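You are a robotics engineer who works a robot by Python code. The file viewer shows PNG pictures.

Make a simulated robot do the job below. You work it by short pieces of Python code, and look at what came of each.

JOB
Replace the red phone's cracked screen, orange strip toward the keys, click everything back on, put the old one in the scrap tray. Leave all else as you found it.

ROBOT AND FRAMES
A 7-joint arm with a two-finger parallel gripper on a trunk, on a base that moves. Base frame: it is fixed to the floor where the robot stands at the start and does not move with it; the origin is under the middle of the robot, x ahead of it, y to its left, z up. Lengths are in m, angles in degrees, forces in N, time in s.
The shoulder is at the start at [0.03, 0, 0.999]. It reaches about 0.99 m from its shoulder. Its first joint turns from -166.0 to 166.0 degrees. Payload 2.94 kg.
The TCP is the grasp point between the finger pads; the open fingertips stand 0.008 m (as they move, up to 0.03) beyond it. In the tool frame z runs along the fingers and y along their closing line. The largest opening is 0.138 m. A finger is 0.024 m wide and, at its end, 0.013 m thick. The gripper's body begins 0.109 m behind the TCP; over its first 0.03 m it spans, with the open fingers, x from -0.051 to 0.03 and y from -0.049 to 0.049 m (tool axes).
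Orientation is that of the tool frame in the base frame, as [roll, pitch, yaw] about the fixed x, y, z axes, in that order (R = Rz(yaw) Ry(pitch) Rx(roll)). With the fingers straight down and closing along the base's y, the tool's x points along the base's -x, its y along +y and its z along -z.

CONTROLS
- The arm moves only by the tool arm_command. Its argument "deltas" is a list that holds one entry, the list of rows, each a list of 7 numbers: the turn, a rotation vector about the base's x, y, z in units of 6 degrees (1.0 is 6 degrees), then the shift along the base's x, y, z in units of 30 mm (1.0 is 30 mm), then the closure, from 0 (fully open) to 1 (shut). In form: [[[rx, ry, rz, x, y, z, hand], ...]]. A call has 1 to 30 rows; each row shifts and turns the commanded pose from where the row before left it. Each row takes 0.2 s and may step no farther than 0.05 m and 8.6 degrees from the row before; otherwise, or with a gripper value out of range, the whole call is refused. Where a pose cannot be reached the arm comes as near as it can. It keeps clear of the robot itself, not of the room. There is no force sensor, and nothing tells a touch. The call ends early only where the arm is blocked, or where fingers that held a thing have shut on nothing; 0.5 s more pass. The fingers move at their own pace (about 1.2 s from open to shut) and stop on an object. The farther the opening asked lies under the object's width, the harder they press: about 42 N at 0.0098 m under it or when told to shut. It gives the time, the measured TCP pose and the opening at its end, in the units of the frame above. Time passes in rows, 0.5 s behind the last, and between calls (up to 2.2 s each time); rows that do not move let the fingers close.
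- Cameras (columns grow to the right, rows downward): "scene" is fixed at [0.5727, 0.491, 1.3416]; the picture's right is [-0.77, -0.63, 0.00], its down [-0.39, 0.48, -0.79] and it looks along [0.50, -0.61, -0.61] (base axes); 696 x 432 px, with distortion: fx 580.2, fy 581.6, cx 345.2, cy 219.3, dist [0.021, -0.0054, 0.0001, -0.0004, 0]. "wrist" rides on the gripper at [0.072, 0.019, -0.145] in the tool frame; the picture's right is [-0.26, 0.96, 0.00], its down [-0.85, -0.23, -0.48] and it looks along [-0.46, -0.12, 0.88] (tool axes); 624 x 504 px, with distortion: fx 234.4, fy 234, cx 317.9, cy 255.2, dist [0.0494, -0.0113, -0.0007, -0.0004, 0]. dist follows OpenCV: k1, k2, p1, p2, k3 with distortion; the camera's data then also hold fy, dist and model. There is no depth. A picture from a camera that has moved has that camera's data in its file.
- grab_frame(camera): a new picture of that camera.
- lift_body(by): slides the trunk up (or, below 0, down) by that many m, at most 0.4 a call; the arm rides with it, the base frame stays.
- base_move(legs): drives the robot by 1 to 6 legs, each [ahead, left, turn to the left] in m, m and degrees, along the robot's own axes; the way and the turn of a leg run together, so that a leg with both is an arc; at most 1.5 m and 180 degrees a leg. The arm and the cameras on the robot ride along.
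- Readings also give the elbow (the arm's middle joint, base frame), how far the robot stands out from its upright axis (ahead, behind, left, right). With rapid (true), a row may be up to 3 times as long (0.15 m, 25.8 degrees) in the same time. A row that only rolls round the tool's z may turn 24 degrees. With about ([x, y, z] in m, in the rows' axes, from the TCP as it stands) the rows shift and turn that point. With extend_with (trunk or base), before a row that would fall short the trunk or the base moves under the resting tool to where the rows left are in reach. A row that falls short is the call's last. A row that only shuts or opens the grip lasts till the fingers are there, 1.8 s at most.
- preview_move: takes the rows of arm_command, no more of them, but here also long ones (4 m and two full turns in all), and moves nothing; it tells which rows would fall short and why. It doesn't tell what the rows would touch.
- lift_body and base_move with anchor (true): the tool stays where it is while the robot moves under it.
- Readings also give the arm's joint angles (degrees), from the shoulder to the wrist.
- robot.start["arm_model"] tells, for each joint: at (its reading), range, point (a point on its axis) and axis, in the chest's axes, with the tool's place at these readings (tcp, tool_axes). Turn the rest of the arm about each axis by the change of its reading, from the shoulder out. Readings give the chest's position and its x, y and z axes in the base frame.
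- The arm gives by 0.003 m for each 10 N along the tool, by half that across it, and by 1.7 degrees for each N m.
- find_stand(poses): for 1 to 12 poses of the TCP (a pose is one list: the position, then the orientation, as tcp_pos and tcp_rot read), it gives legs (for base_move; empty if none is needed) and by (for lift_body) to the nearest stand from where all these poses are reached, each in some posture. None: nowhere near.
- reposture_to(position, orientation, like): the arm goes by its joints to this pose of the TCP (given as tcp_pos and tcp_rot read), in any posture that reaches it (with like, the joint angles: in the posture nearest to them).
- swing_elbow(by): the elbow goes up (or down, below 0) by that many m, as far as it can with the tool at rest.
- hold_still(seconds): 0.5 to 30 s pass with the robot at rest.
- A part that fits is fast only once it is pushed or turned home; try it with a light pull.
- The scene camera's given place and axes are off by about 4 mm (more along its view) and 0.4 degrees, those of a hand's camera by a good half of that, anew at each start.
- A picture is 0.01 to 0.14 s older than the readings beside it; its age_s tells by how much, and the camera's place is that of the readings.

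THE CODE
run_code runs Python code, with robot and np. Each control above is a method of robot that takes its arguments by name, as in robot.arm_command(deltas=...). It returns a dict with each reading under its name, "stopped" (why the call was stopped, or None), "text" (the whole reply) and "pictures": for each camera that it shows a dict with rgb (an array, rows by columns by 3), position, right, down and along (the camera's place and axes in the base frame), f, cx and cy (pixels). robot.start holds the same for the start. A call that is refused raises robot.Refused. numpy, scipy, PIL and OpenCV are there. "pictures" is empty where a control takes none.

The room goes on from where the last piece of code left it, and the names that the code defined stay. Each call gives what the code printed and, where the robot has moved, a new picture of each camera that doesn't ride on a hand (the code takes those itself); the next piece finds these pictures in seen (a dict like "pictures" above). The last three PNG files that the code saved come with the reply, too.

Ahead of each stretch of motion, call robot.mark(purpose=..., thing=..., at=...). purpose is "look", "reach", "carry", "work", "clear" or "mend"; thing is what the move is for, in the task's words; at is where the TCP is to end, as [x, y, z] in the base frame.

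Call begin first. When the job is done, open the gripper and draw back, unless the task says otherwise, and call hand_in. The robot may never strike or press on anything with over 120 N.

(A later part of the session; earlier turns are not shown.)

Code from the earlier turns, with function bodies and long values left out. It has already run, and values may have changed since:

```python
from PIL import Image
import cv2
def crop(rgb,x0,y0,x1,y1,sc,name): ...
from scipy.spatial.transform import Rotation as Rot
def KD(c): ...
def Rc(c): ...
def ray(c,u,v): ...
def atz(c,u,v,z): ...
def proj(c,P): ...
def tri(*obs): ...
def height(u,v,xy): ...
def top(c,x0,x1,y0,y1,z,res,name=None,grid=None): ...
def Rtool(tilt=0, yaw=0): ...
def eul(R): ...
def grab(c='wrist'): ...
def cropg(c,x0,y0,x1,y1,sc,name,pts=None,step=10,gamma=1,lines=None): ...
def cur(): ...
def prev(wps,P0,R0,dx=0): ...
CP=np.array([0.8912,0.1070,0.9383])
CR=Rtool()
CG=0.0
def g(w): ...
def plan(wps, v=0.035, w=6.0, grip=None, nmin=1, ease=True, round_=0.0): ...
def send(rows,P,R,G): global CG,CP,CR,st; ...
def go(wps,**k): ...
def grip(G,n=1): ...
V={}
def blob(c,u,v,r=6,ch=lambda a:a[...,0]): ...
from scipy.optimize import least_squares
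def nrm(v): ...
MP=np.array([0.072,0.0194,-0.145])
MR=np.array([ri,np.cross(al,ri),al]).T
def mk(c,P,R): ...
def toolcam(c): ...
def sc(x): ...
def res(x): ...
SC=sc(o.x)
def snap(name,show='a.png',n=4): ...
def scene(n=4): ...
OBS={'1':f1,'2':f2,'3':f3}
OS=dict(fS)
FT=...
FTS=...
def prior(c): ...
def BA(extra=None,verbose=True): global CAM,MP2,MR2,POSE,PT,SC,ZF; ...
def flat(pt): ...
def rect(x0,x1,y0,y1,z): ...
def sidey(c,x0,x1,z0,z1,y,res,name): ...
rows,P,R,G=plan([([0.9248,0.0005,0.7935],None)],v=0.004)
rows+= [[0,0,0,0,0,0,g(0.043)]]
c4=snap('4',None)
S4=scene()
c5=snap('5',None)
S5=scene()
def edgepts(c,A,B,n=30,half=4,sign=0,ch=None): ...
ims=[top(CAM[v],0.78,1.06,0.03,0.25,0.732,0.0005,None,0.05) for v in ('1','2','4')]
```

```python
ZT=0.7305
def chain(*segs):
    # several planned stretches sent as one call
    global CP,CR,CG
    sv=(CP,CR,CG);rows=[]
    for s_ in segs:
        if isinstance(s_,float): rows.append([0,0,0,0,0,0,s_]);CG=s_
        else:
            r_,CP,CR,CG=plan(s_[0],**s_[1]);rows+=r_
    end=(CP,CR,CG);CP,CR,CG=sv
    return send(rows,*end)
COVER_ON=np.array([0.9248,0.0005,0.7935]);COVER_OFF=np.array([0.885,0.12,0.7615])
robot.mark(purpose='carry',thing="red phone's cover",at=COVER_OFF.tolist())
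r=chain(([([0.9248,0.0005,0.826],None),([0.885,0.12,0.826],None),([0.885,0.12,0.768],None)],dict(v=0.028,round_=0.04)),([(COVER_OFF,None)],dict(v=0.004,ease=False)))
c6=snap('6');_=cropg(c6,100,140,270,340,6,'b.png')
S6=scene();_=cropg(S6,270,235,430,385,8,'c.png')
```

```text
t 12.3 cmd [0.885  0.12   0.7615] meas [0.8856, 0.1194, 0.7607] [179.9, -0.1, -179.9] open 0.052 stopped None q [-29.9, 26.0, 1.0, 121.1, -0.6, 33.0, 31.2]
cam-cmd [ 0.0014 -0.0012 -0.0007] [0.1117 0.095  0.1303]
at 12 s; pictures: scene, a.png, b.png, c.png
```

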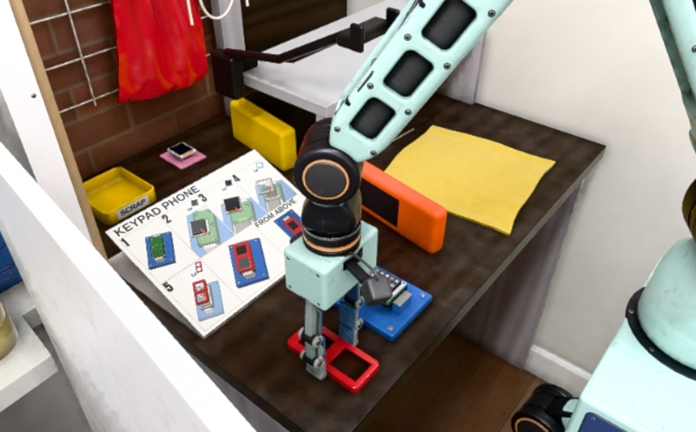

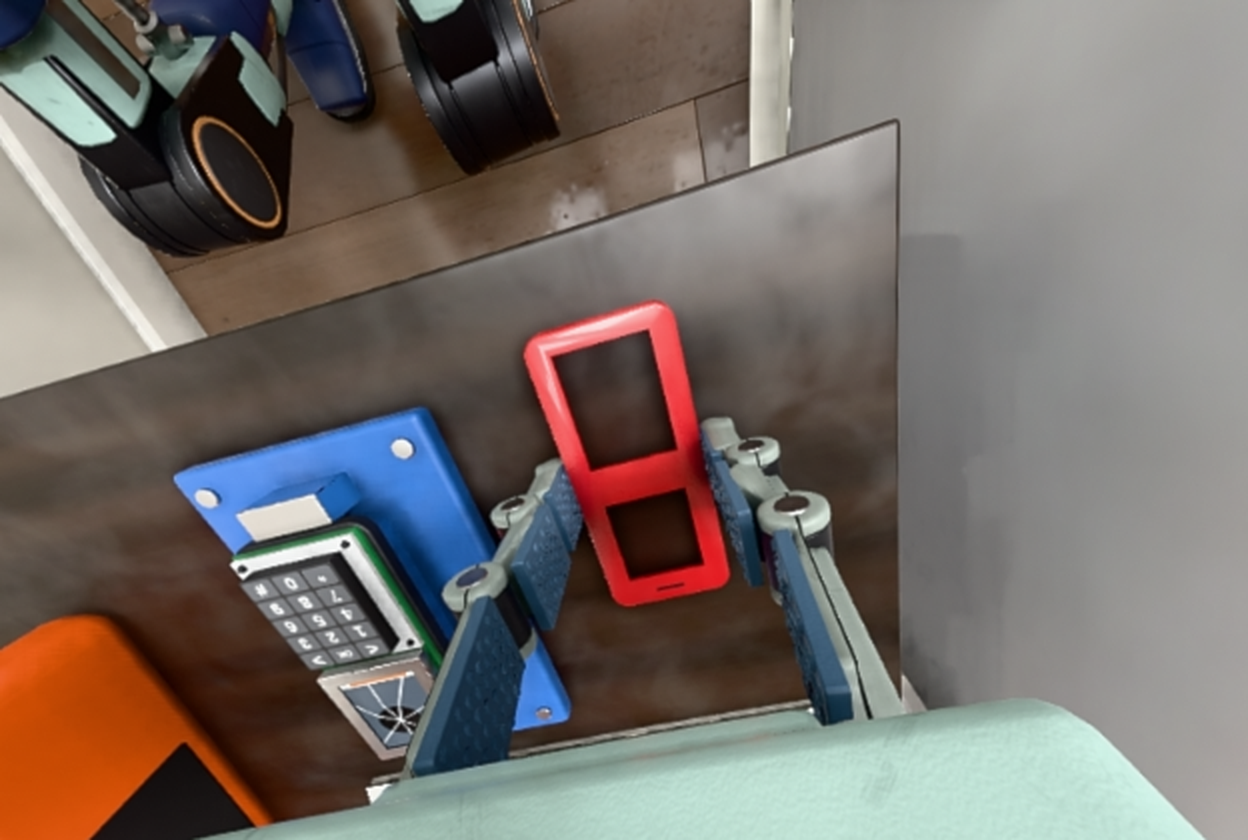

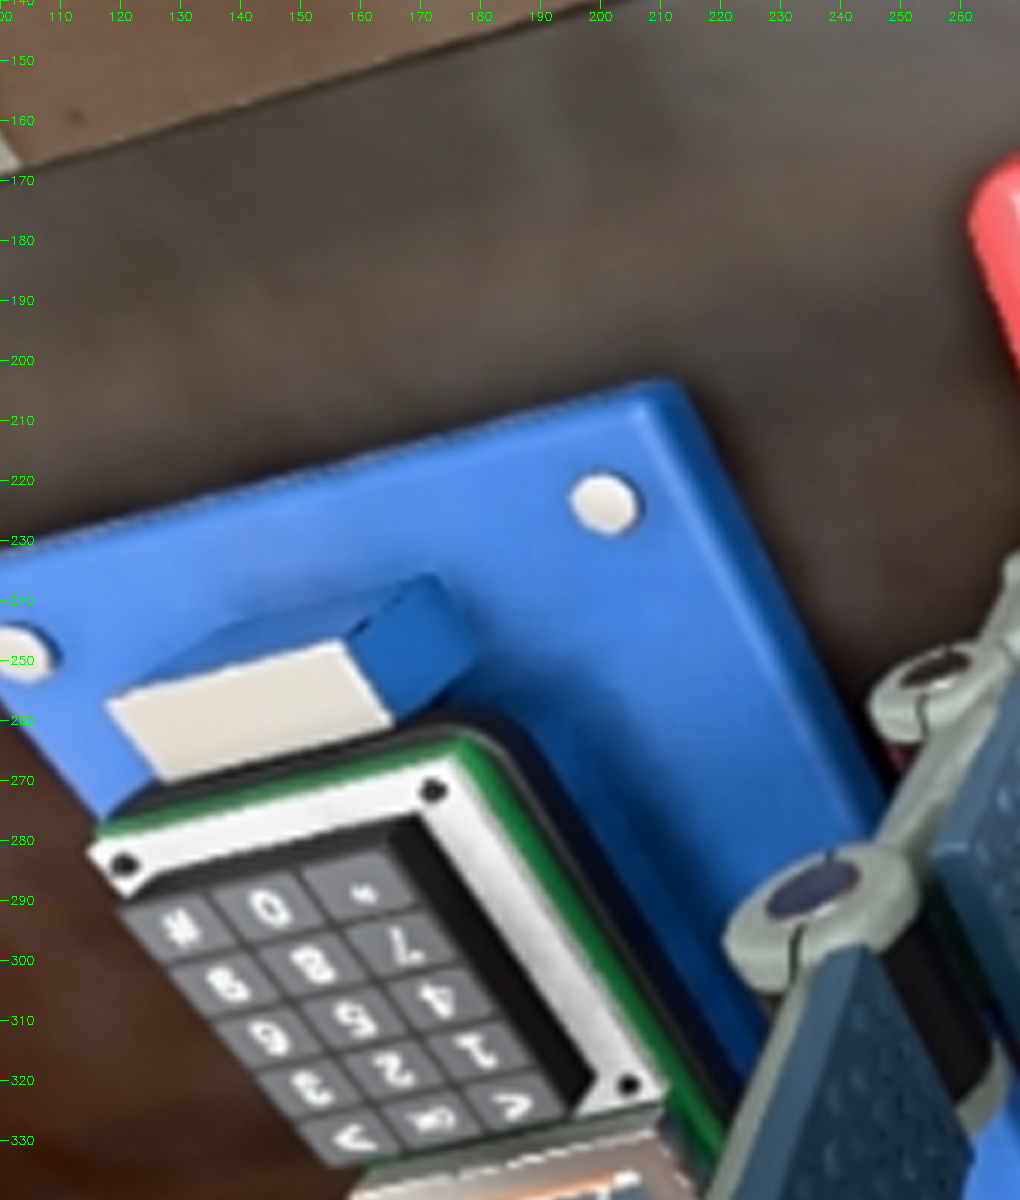

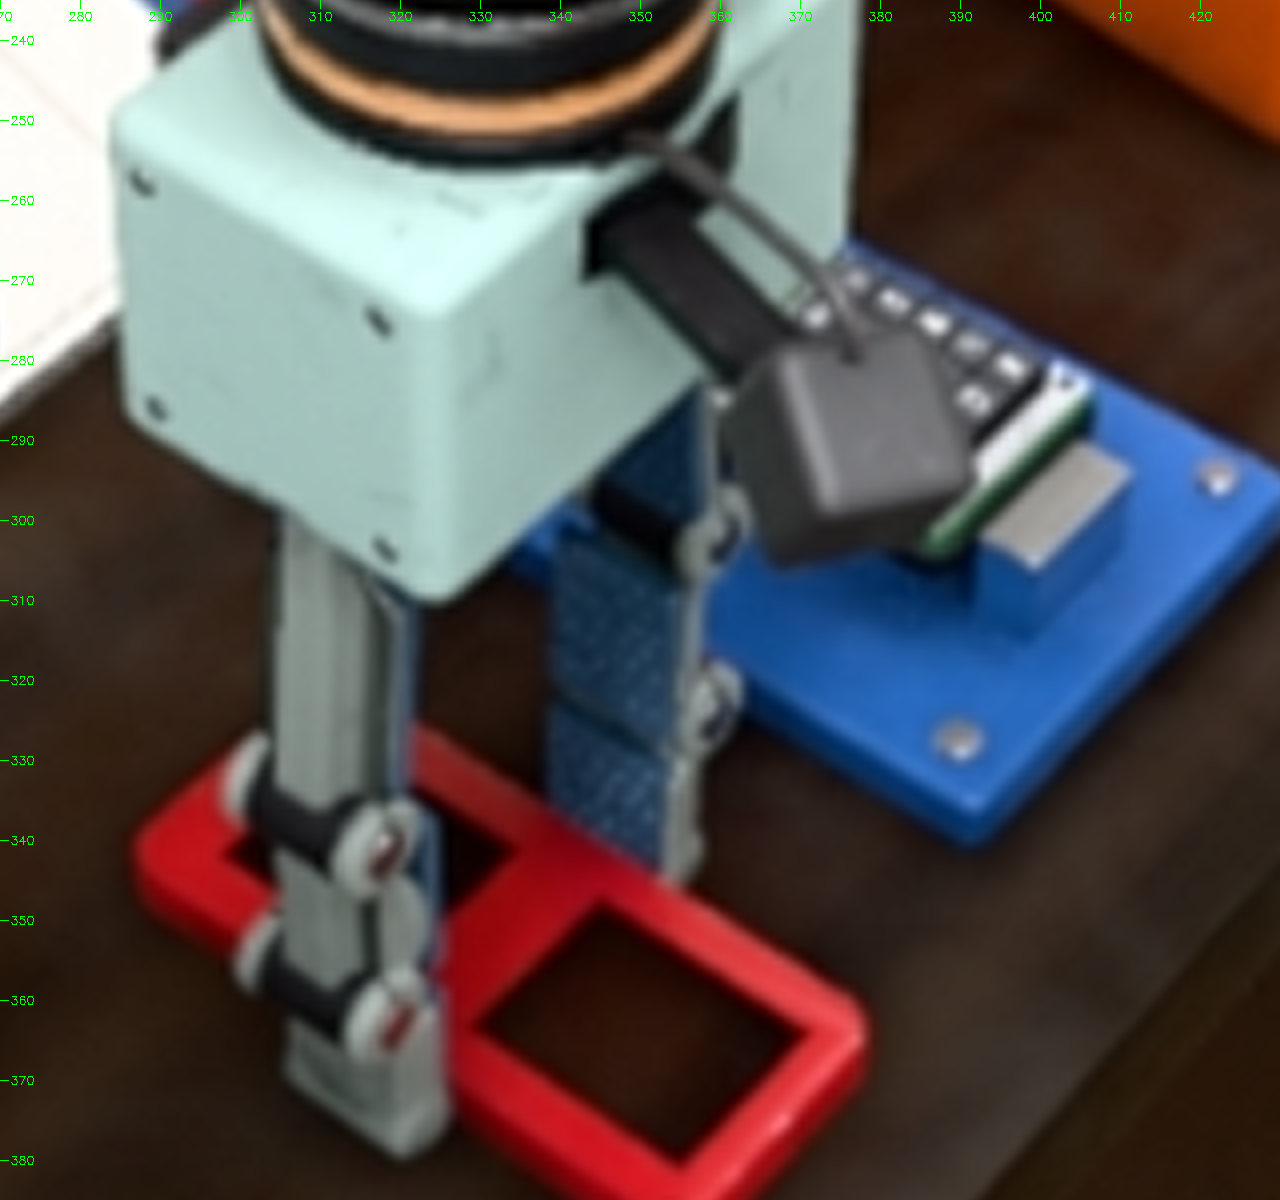

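```python
OBS['6']={'sNL':blob(c6,200.7,224,9),'sNR':blob(c6,103,249,9),'cNL':(156.7,246.6),'cNR':(117.3,256.8),'sFL':blob(c6,272,356.5,6)}
_=cropg(c6,150,315,290,405,9,'a.png')
BA(flat,True)
for v in ('1','4','6'):
    c=CAM[v];E=edgepts(c,[0.9,0.219,0.731],[1.02,0.219,0.731],half=4)
    print(v,[np.round(np.median([atz(c,*e,z)[1] for e in E]),4) for z in (0.726,0.729,0.732,0.735)])
_=sidey(CAM['6'],0.83,0.92,0.72,0.75,0.0502,0.0001,'b.png')
_=sidey(CAM['6'],0.85,0.96,0.745,0.79,0.021,0.0001,'c.png')
```

```text
rms 0.4940530522320722 mount [-0.0008 -0.0005  0.0015] [ 0.1045  0.2052 -0.1734] {0.1378: np.float64(0.0079), 0.0815: np.float64(0.0258), 0.0656: np.float64(0.0276)}
1 pose-cmd [-0.0002 -0.0001 -0.0003] [ 0.0163  0.014  -0.0346]
2 pose-cmd [ 0.0004  0.0002 -0.0001] [0.0944 0.0615 0.1328]
3 pose-cmd [ 0.0007 -0.0003  0.0004] [0.0485 0.0721 0.078 ]
4 pose-cmd [-0.0001 -0.0005  0.    ] [-0.0402  0.0473  0.0675]
5 pose-cmd [ 0.0002 -0.     -0.0008] [0.0372 0.0816 0.0888]
6 pose-cmd [ 0.0009 -0.0005 -0.0004] [0.0324 0.1033 0.0964]
sNL [0.8519 0.04   0.7428]
sNR [ 0.852  -0.0398  0.7427]
sFL [0.9993 0.04   0.7428]
crack [ 0.9556 -0.0026  0.7701]
kNL [0.8743 0.0169 0.7739]
kNR [ 0.8743 -0.0167  0.7738]
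kFL [0.9172 0.0167 0.7738]
kFR [ 0.9173 -0.0166  0.7738]
wNL [0.9331 0.0162 0.7738]
wNR [ 0.9331 -0.0157  0.7738]
wFL [0.9699 0.0163 0.7739]
wFR [ 0.9701 -0.0159  0.7738]
ear [0.9779 0.     0.7738]
cNL [0.8555 0.0149 0.7606]
cNR [ 0.8556 -0.0148  0.7605]
sFR [ 0.9994 -0.0397  0.7428]
1 [np.float64(0.2205), np.float64(0.2197), np.float64(0.2189), np.float64(0.2181)]
4 [np.float64(0.2225), np.float64(0.2196), np.float64(0.2167), np.float64(0.2138)]
6 [np.float64(0.2205), np.float64(0.2191), np.float64(0.2177), np.float64(0.2164)]
at 12 s; pictures: a.png, b.png, c.png
```

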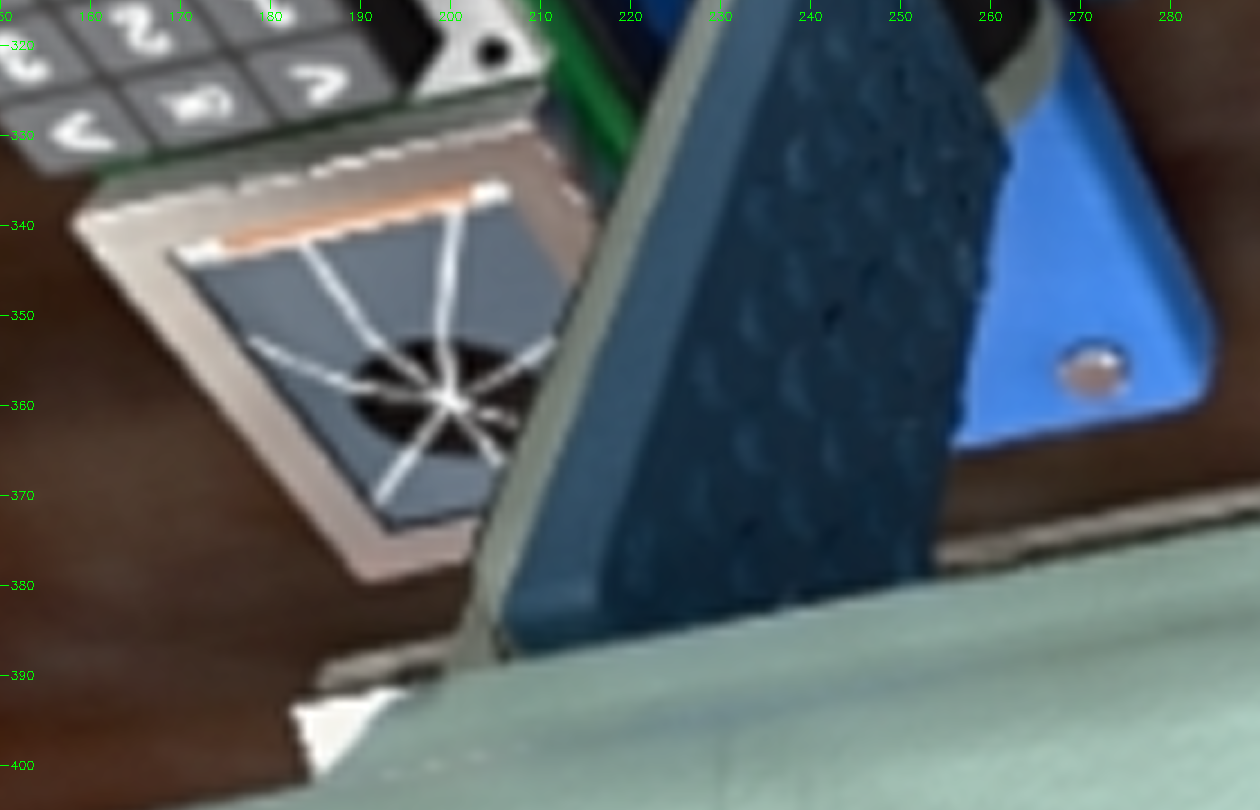

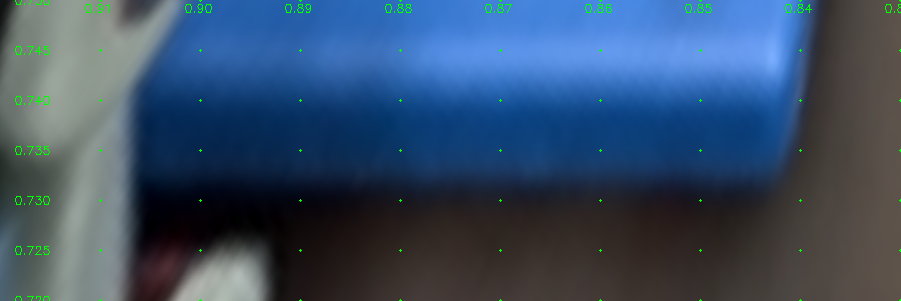

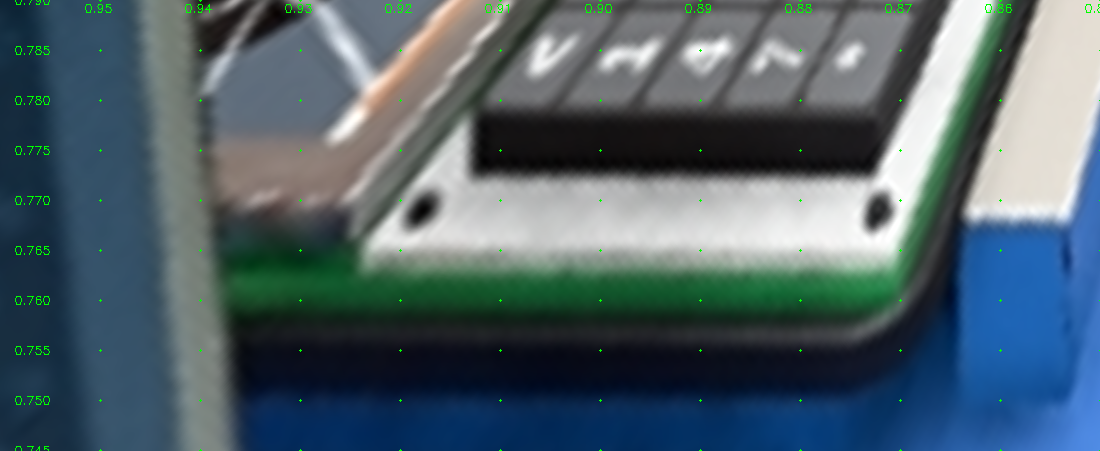

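```python
robot.mark(purpose='clear',thing="red phone's cover",at=COVER_OFF.tolist())
r=grip(g(0.062))
c7=snap('7',None)
robot.mark(purpose='reach',thing="screen's metal frame",at=[0.9505,0.0005,0.812])
r=go([([0.885,0.12,0.826],None),([0.9505,0.0005,0.826],None),([0.9505,0.0005,0.812],None)],v=0.03,round_=0.035)
c8=snap('8',None);_=cropg(c8,265,165,385,285,9,'b.png')
S8=scene();_=cropg(S8,300,215,430,325,10,'c.png')
_=cropg(c7,240,130,410,310,6,'a.png')
```

```text
t 12.8 cmd [0.885  0.12   0.7615] meas [0.8857, 0.1193, 0.7605] [179.9, -0.1, -179.9] open 0.0619 stopped None q [-29.9, 26.0, 1.0, 121.1, -0.6, 32.9, 31.2]
cam-cmd [ 0.0015 -0.0013 -0.0008] [0.1273 0.0964 0.117 ]
t 14.9 cmd [0.9505 0.0005 0.812 ] meas [0.951, -0.0001, 0.8103] [179.9, -0.1, -179.9] open 0.0619 stopped None q [-14.0, 22.0, -2.3, 116.3, 1.5, 41.9, 10.7]
cam-cmd [ 0.0005 -0.0013 -0.0026] [0.0729 0.1688 0.1667]
at 15 s; pictures: scene, b.png, c.png, a.png
```

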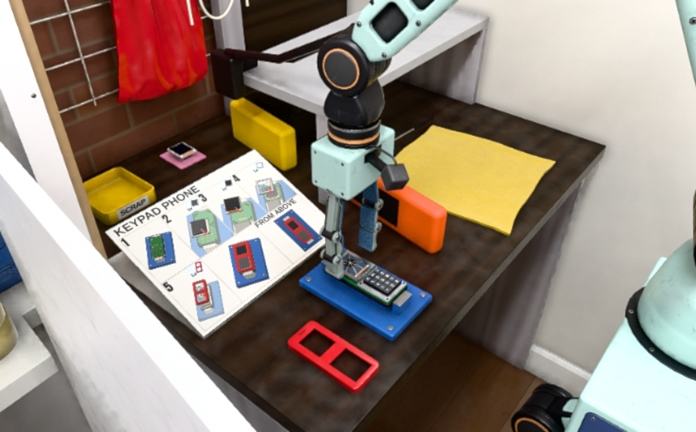

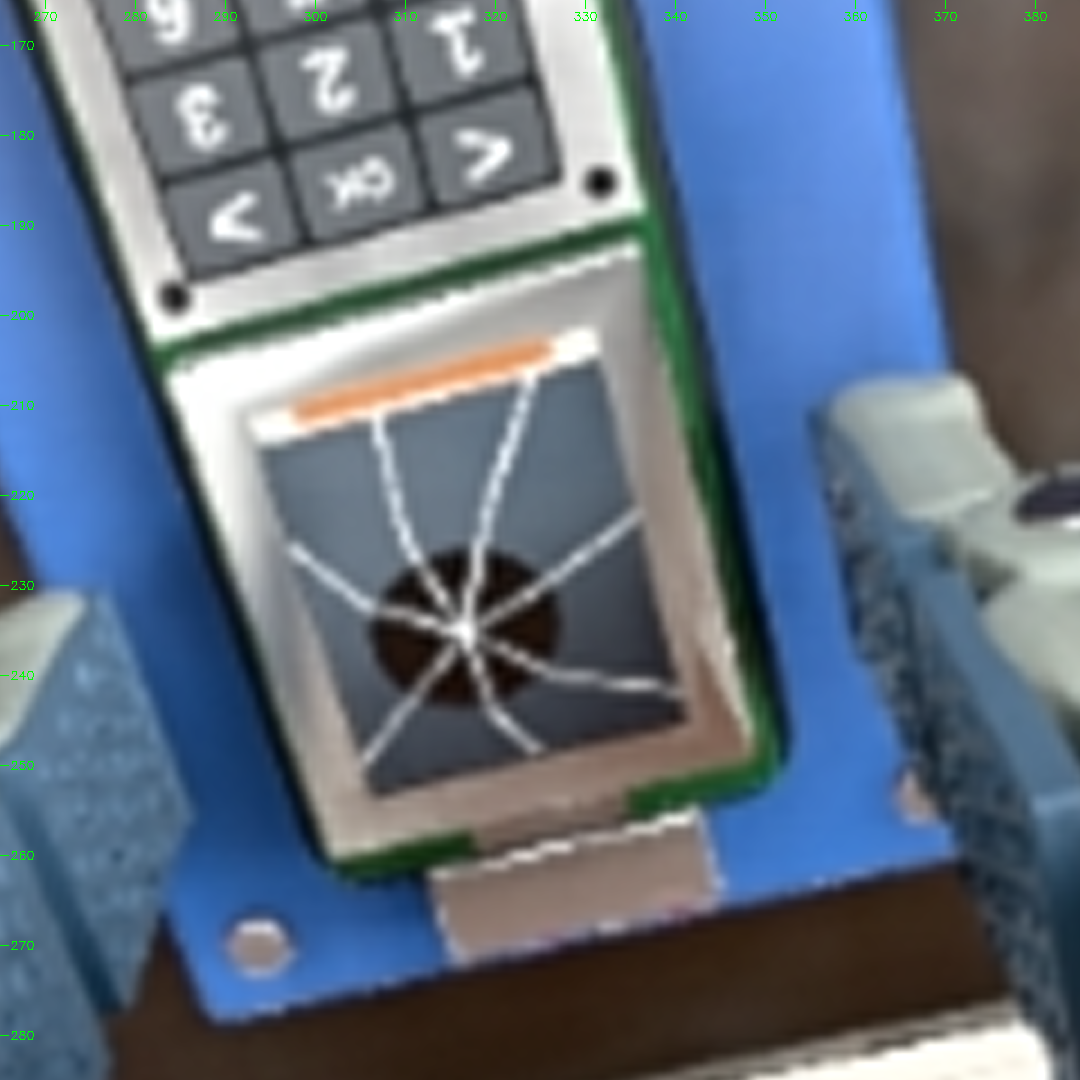

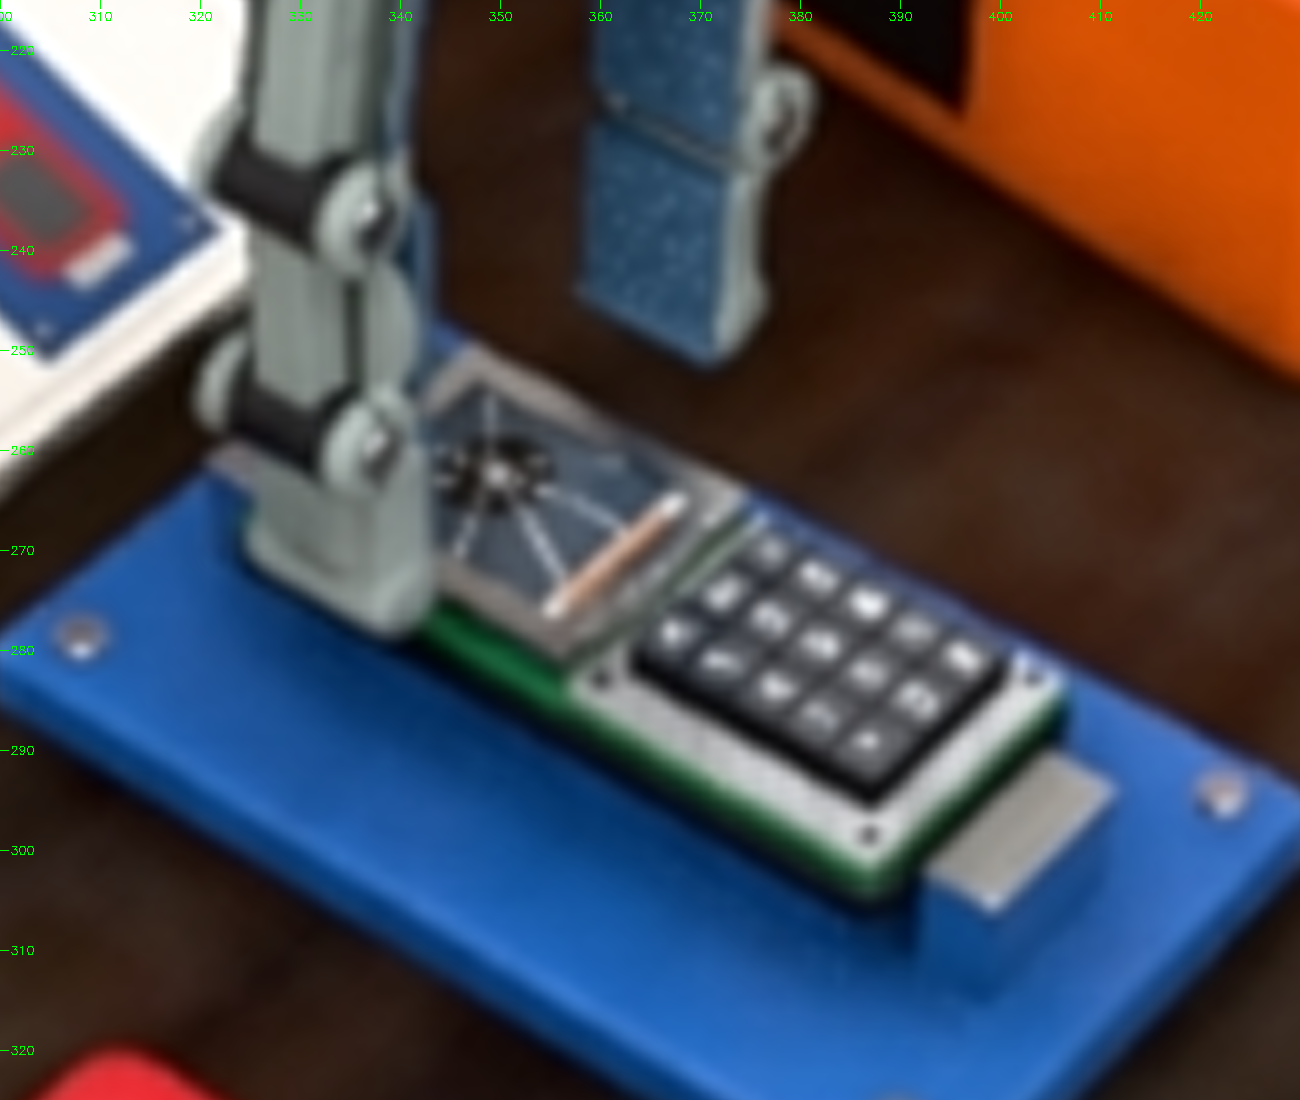

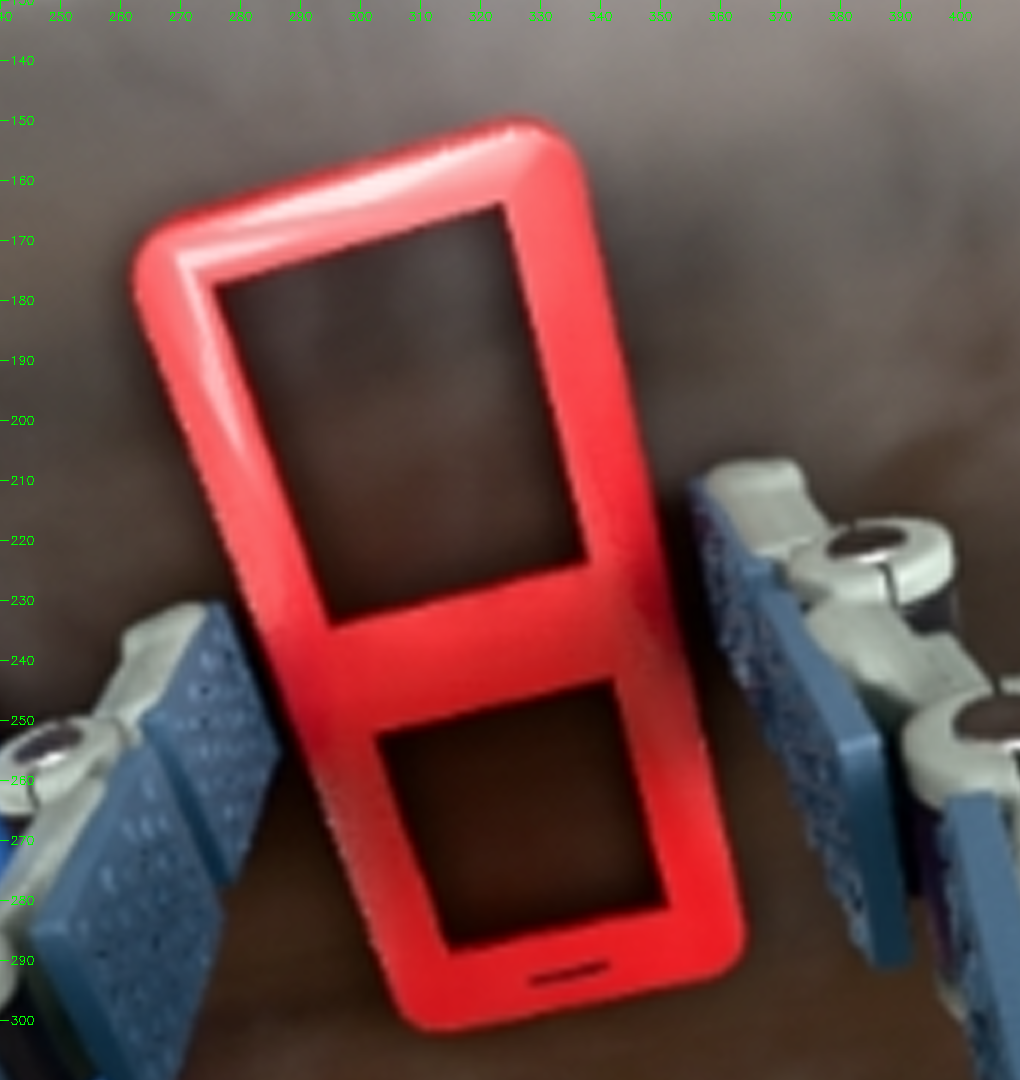

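```python
def auto(name,keys):
    c=V[name];P,R=prior(c);k0=mk(c,P+R@MP2,R@MR2);o={}
    for k in keys:
        u,v=proj(k0,PT[k])[0];d=(PT[k]-k0['position'])@k0['along']
        rad=0.004 if k[0]=='s' else 0.0013
        o[k]=blob(c,u,v,int(np.ceil(rad*234/d+(2.5 if k[0]=='s' else 1.0))))
    return o
OBS['8']=auto('8',['sNL','sNR','sFR'])
OBS['8'].update({'crack':(316.7,235.2),'dFL':blob(c8,331.7,185.3,3),'dFR':blob(c8,284.4,198.1,3),'fNL':(335.9,191.6),'fNR':(283.0,206.4),'fFR':(301.4,260.6),'iNL':(331.0,201.2),'iNR':(292.6,211.3),'iFR':(306.2,253.7)})
OBS['6'].update({'crack':(200.0,359.4),'dFL':blob(c6,204.7,320.8,4),'dNL':blob(c6,172.2,271.8,4),'dNR':blob(c6,120.7,284.1,4),'fNL':(209.5,328.6),'fNR':(157.8,339.6),'fFR':(190.3,380.0),'iNL':(205.6,334.6),'iNR':(168.2,342.6),'iFR':(193.2,374.3)})
for k in ('dNL','dNR'):
    PT[k]=atz(CAM['6'],*OBS['6'][k],0.7665)
OBS['8'].update(auto('8',['dNL','dNR']))
OS.update({'dFL':(360.0,283.0),'dNL':(386.9,298.4),'dNR':(403.3,282.7)})
FT[0.0619]=[(1,-1,276.6,230.5),(-1,-1,286.6,255.7),(1,1,354.7,210.6)]
FTS+=[('8',0.0619,1,-1,370.6,251.9),('8',0.0619,-1,-1,357.5,244.6)]
def flat(pt):
    r=[]
    for grp in (['sNL','sNR','sFL','sFR'],['kNL','kNR','kFL','kFR','wNL','wNR','wFL','wFR','ear'],['cNL','cNR'],['dNL','dNR','dFL']):
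        z=np.array([pt[k][2] for k in grp]);r+=list((z-z.mean())/.0002)
    return np.array(r)
BA(flat,True)
PT['dFR']=atz(CAM['8'],*OBS['8']['dFR'],PT['dFL'][2]);print(PT['dFR'])
_=top(CAM['8'],0.91,0.995,-0.035,0.035,0.7705,0.00008,'a.png',0.01)
_=sidey(CAM['6'],0.90,0.96,0.75,0.78,0.0205,0.00006,'b.png')
_=top(CAM['6'],0.86,0.995,-0.035,0.04,0.7635,0.00012,'c.png',0.01)
```

```text
rms 0.5847185423787207 mount [-0.0008 -0.0006  0.0014] [ 0.0811  0.221  -0.1857] {0.1378: np.float64(0.0079), 0.0815: np.float64(0.0259), 0.0656: np.float64(0.0276), 0.0619: np.float64(0.0282)}
1 pose-cmd [-0.0002 -0.0002 -0.0002] [ 0.006   0.0085 -0.0299]
2 pose-cmd [ 0.0004  0.0001 -0.    ] [0.0858 0.0498 0.1331]
3 pose-cmd [ 0.0007 -0.0004  0.0004] [0.0405 0.0609 0.078 ]
4 pose-cmd [-0.     -0.0005  0.    ] [-0.0453  0.0358  0.0689]
5 pose-cmd [ 0.0003 -0.0001 -0.0008] [0.0349 0.0799 0.091 ]
6 pose-cmd [ 0.0009 -0.0007 -0.0005] [0.051  0.0896 0.0953]
8 pose-cmd [-0.      0.0002 -0.0015] [0.0817 0.1505 0.0747]
sNL [0.8519 0.0399 0.7428]
sNR [ 0.852  -0.0399  0.7426]
sFL [0.9994 0.0399 0.7428]
crack [ 0.9559 -0.0027  0.7693]
kNL [0.8743 0.0169 0.7738]
kNR [ 0.8743 -0.0168  0.7738]
kFL [0.9172 0.0167 0.7738]
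kFR [ 0.9174 -0.0167  0.7738]
wNL [0.9331 0.0162 0.7738]
wNR [ 0.9332 -0.0158  0.7737]
wFL [0.97   0.0163 0.7738]
wFR [ 0.9701 -0.016   0.7738]
ear [ 0.9779 -0.      0.7738]
cNL [0.8555 0.0148 0.7605]
cNR [ 0.8556 -0.0149  0.7605]
sFR [ 0.9997 -0.0398  0.7427]
dFL [0.9195 0.0194 0.7678]
dNL [0.873  0.0195 0.7676]
dNR [ 0.8731 -0.0194  0.7679]
fNL [0.9244 0.0217 0.7704]
fNR [ 0.9248 -0.0219  0.7701]
fFR [ 0.9761 -0.0222  0.7703]
iNL [0.9302 0.0159 0.7702]
iNR [ 0.9302 -0.0159  0.7702]
iFR [ 0.9703 -0.0162  0.7702]
[ 0.9188 -0.0188  0.7678]
at 15 s; pictures: a.png, b.png, c.png
```

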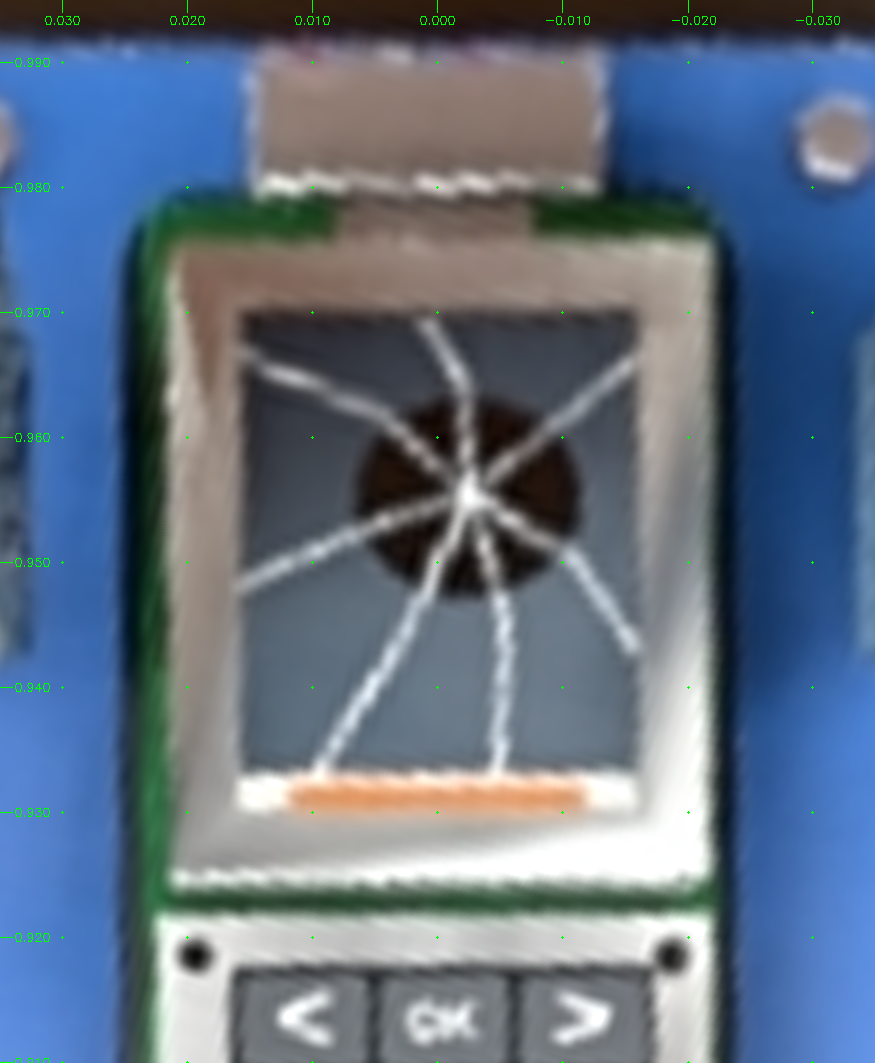

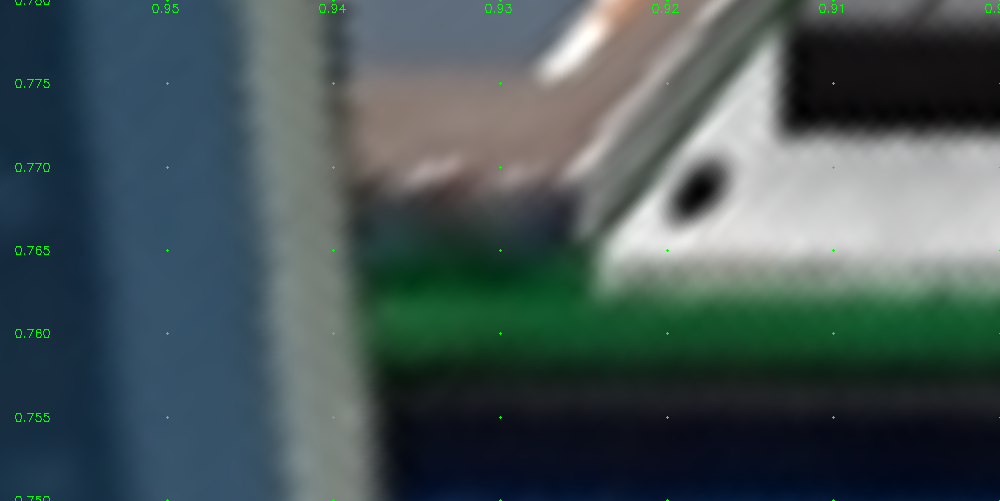

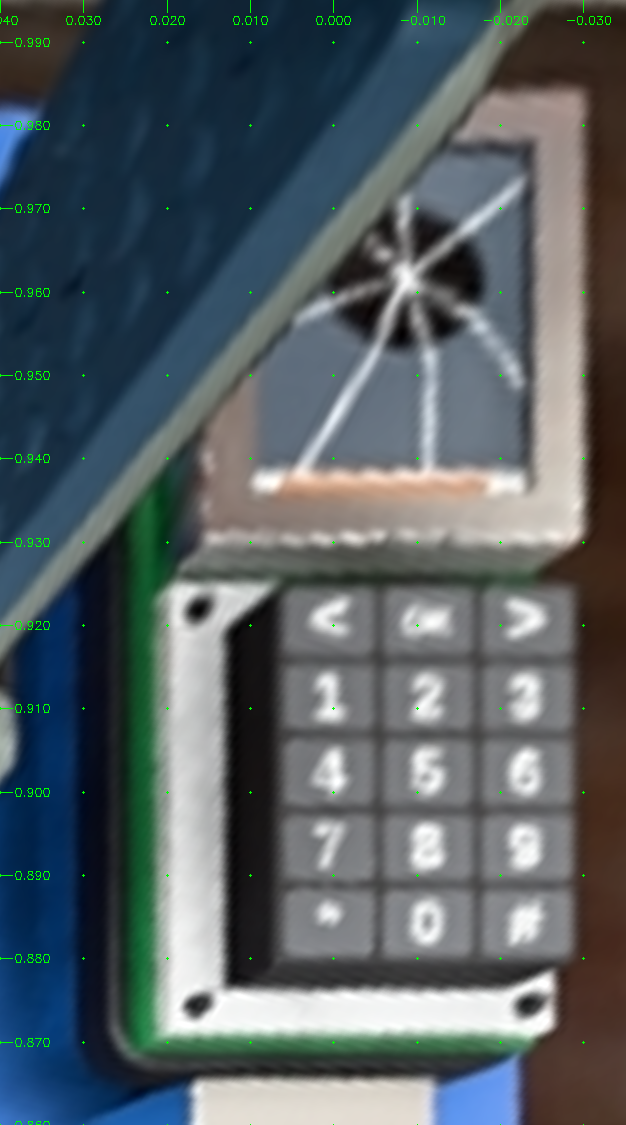

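```python
def loc(name,keys=('sNL','sNR','sFR','dNL','dNR','dFL','dFR'),o=None):
    c=V[name];o=o or auto(name,keys);P0,R0=prior(c)
    def cm(x):
        P=P0+x[:3];R=Rot.from_rotvec(x[3:]).as_matrix()@R0;return P,R,mk(c,P+R@MP2,R@MR2)
    def res(x): return np.r_[((proj(cm(x)[2],[PT[k] for k in o])-[o[k] for k in o])/.2).ravel(),x[:3]/.002,x[3:]/np.radians(.1)]
    s_=least_squares(res,np.zeros(6),x_scale=1e-3,loss='soft_l1');P,R,k=cm(s_.x);POSE[name]=(P,R);CAM[name]=k
    print(name,'true',P,'true-cmd',P-c['cmdP'],'rot',Rot.from_matrix(R@c['cmdR'].T).as_rotvec(degrees=True),'res px',np.round(s_.fun[:-6]*.2,1))
    return P,R
def tips(name,w,zt):
    P,R=POSE[name];return [P+R@[a*.012,b*w/2,zt] for a,b in ((1,-1),(-1,-1),(-1,1),(1,1))]
robot.mark(purpose='reach',thing="screen's metal frame",at=[0.9502,0.0,0.7965])
r=go([([0.9502,0.0,0.7965],None)],v=0.006,grip=g(0.053))
c9=snap('9',None);loc('9');print(np.array(tips('9',r['opening'],0.0289)))
_=cropg(c9,265,175,385,295,9,'b.png',pts=proj(CAM['9'],tips('9',r['opening'],0.0289)))
S9=scene();_=cropg(S9,310,225,400,305,12,'c.png',pts=proj(SC,tips('9',r['opening'],0.0289)))
```

```text
t 15.9 cmd [0.9502 0.     0.7965] meas [0.9499, -0.0, 0.7957] [179.9, -0.1, -179.9] open 0.0532 stopped None q [-13.9, 23.5, -2.2, 116.8, 1.6, 39.8, 10.5]
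cam-cmd [ 0.0011  0.0001 -0.0009] [0.121  0.1979 0.1163]
9 true [0.951  0.0002 0.7973] true-cmd [0.0008 0.0002 0.0008] rot [0.0727 0.1619 0.1157] res px [-0.1  0.1 -0.1 -0.   0.2 -0.4  0.2 -0.1 -0.4  0.   0.2  0.5 -0.  -0. ]
[[ 0.939  -0.0264  0.7684]
 [ 0.963  -0.0264  0.7684]
 [ 0.9629  0.0268  0.7684]
 [ 0.9389  0.0268  0.7685]]
at 16 s; pictures: scene, b.png, c.png
```

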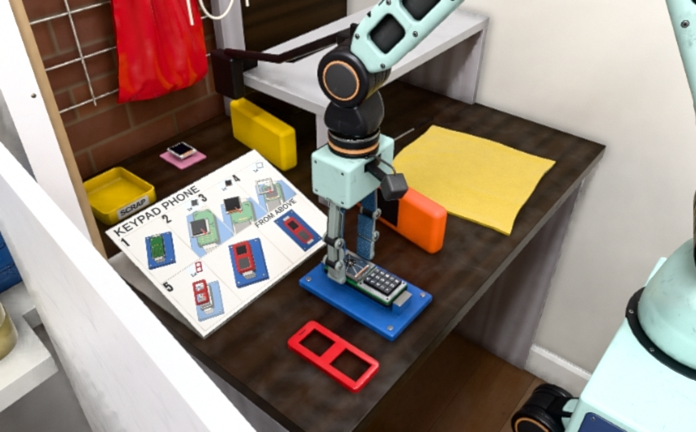

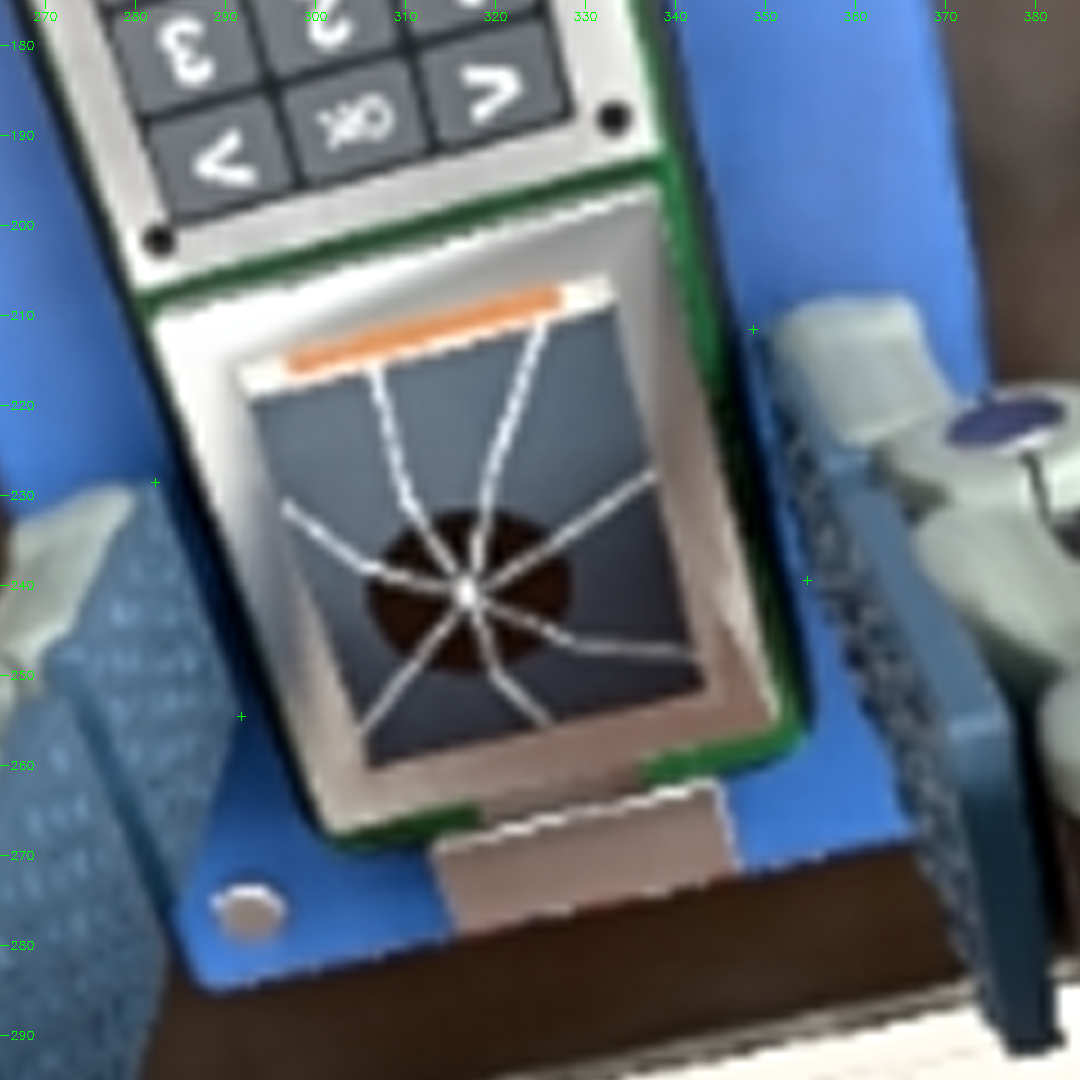

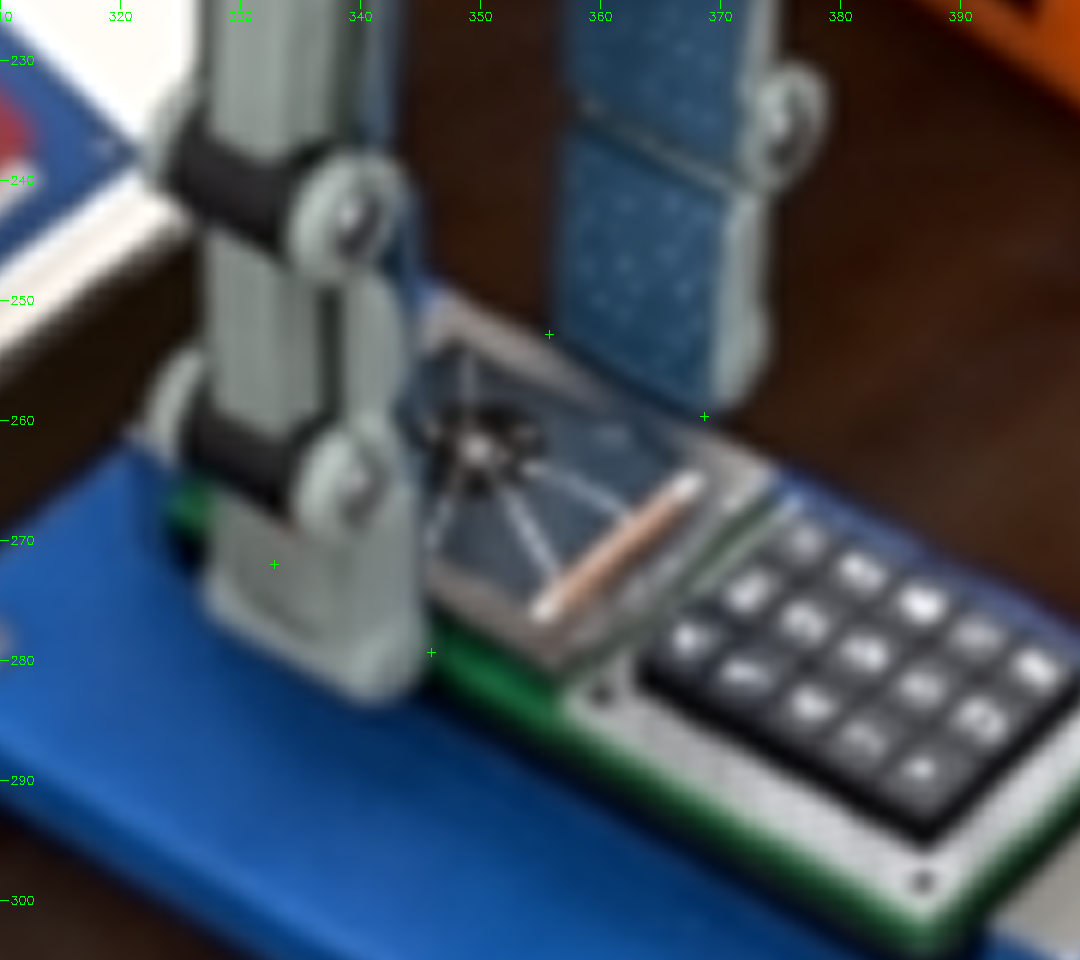

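```python
OBS['9']=auto('9',('sNL','sNR','sFR','dNL','dNR','dFL','dFR'));OBS['9'].update({'crack':(316.8,240.8),'fNL':(338.0,194.9),'fNR':(281.3,210.5),'fFR':(301.5,267.8),'iNL':(332.5,205.2),'iNR':(291.4,216.2),'iFR':(306.0,260.8)})
def prior(c):
    Rm=Rot.from_euler('xyz',c['st']['tcp_rot'],degrees=True).as_matrix();Rk=Rc(c)@MR.T
    R=Rot.from_matrix([c['cmdR'],Rm,Rk]).mean().as_matrix()
    return (2*c['cmdP']+np.array(c['st']['tcp_pos'])+c['position']-R@MP)/4,R
import inspect
BA.__code__=BA.__code__.replace(co_consts=tuple(k.replace(co_consts=tuple(.0008 if (isinstance(j,float) and j==.0004) else j for j in k.co_consts)) if hasattr(k,'co_consts') else k for k in BA.__code__.co_consts))
BA(flat,True)
for v in ('3','4','5','6','8','9'): loc(v,o={k:OBS[v][k] for k in OBS[v] if k[0] in 'sc'})
```

```text
rms 0.5805704845660334 mount [-0.0008 -0.0006  0.0015] [ 0.091   0.2027 -0.1759] {0.1378: np.float64(0.0079), 0.0815: np.float64(0.0259), 0.0656: np.float64(0.0276), 0.0619: np.float64(0.0282)}
1 pose-cmd [-0.0003 -0.0002 -0.0002] [ 0.0045  0.0069 -0.0294]
2 pose-cmd [0.0003 0.0002 0.    ] [0.0804 0.0575 0.1264]
3 pose-cmd [ 0.0006 -0.0004  0.0005] [0.0467 0.0608 0.0695]
4 pose-cmd [-0.0001 -0.0005  0.    ] [-0.046   0.0326  0.0616]
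5 pose-cmd [ 0.0001 -0.0001 -0.001 ] [0.0423 0.0729 0.0849]
6 pose-cmd [ 0.0009 -0.0008 -0.0005] [0.0576 0.0819 0.0983]
8 pose-cmd [-0.0002  0.0004 -0.0015] [0.065  0.1269 0.0839]
9 pose-cmd [0.0006 0.0002 0.0006] [0.0772 0.1288 0.0823]
sNL [0.8518 0.04   0.743 ]
sNR [ 0.8519 -0.0397  0.7429]
sFL [0.9991 0.0399 0.743 ]
crack [ 0.9556 -0.0026  0.7695]
kNL [0.8742 0.0169 0.774 ]
kNR [ 0.8742 -0.0167  0.7739]
kFL [0.9171 0.0167 0.7739]
kFR [ 0.9172 -0.0166  0.7739]
wNL [0.933  0.0162 0.7739]
wNR [ 0.933  -0.0157  0.7739]
wFL [0.9698 0.0163 0.774 ]
wFR [ 0.97   -0.0159  0.7739]
ear [0.9778 0.     0.7739]
cNL [0.8554 0.0149 0.7607]
cNR [ 0.8555 -0.0148  0.7607]
sFR [ 0.9996 -0.0398  0.743 ]
dFL [0.9191 0.0195 0.7681]
dNL [0.8729 0.0196 0.7678]
dNR [ 0.8729 -0.0191  0.7682]
fNL [0.924  0.0217 0.7706]
fNR [ 0.9244 -0.0217  0.7704]
fFR [ 0.9757 -0.0218  0.7708]
iNL [0.93   0.0161 0.7705]
iNR [ 0.9301 -0.0158  0.7705]
iFR [ 0.9702 -0.0161  0.7705]
dFR [ 0.9188 -0.019   0.7667]
3 true [0.9251 0.0001 0.8001] true-cmd [ 0.0006 -0.0004  0.0006] rot [0.038  0.0327 0.0718] res px [-0.  -0.   0.1  0.1 -0.1 -0.  -0.1  0.1  0.   0.  -0.1 -0.2  0.1  0. ]
4 true [0.9247 0.     0.7932] true-cmd [-0.0001 -0.0005 -0.0003] rot [-0.068   0.0119  0.059 ] res px [-0.1 -0.1  0.1  0.  -0.1  0.5  0.  -0.1 -0.   0.2  0.1 -0.2]
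5 true [0.9249 0.0004 0.8102] true-cmd [ 0.0001 -0.0001 -0.0013] rot [0.0536 0.0573 0.0687] res px [ 0.3  0.2  0.1  0.1 -0.1 -0.1 -0.  -0.2 -0.5 -0. ]
6 true [0.8859 0.1195 0.7612] true-cmd [ 0.0009 -0.0005 -0.0003] rot [0.0146 0.1304 0.0669] res px [-0.  -0.1 -0.1 -0.   0.2  0.2  0.   0.  -0.  -0.2 -0.   0.1]
8 true [0.9502 0.0007 0.8102] true-cmd [-0.0003  0.0002 -0.0018] rot [0.086  0.1421 0.0633] res px [ 0.1 -0.  -0.   0.   0.  -0.6 -0.   0.2]
9 true [0.9508 0.0003 0.7972] true-cmd [0.0006 0.0003 0.0007] rot [0.0673 0.1522 0.1203] res px [-0.   0.1 -0.1 -0.1  0.1 -0.2  0.1  0.2]
at 16 s; pictures: none, as the robot has not moved
```

```python
robot.mark(purpose='reach',thing="screen's metal frame",at=[0.9497,-0.0001,0.7949])
r=chain(([([0.9497,-0.0001,0.7949],None)],dict(v=0.004)),g(0.038))
c10=snap('10',None);loc('10');print(np.array(tips('10',r['opening'],0.0294)))
_=cropg(c10,265,175,385,295,9,'b.png',pts=proj(CAM['10'],tips('10',r['opening'],0.0294)))
```

```text
t 16.8 cmd [ 0.9497 -0.0001  0.7949] meas [0.9497, -0.0004, 0.7951] [179.9, -0.1, -179.9] open 0.0451 stopped None q [-14.0, 23.5, -2.3, 117.1, 1.5, 39.5, 10.7]
cam-cmd [ 0.001  -0.0009 -0.0003] [0.0527 0.1186 0.1188]
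10 true [0.9495 0.     0.7954] true-cmd [-0.0002  0.0001  0.0005] rot [0.0611 0.1043 0.0736] res px [-0.1 -0.   0.   0.1 -0.  -0.4  0.2 -0.1 -0.1 -0.1  0.1  0.2 -0.1  0.1]
[[ 0.9375 -0.0225  0.766 ]
 [ 0.9615 -0.0225  0.7659]
 [ 0.9614  0.0226  0.766 ]
 [ 0.9374  0.0226  0.766 ]]
at 17 s; pictures: scene, b.png
```

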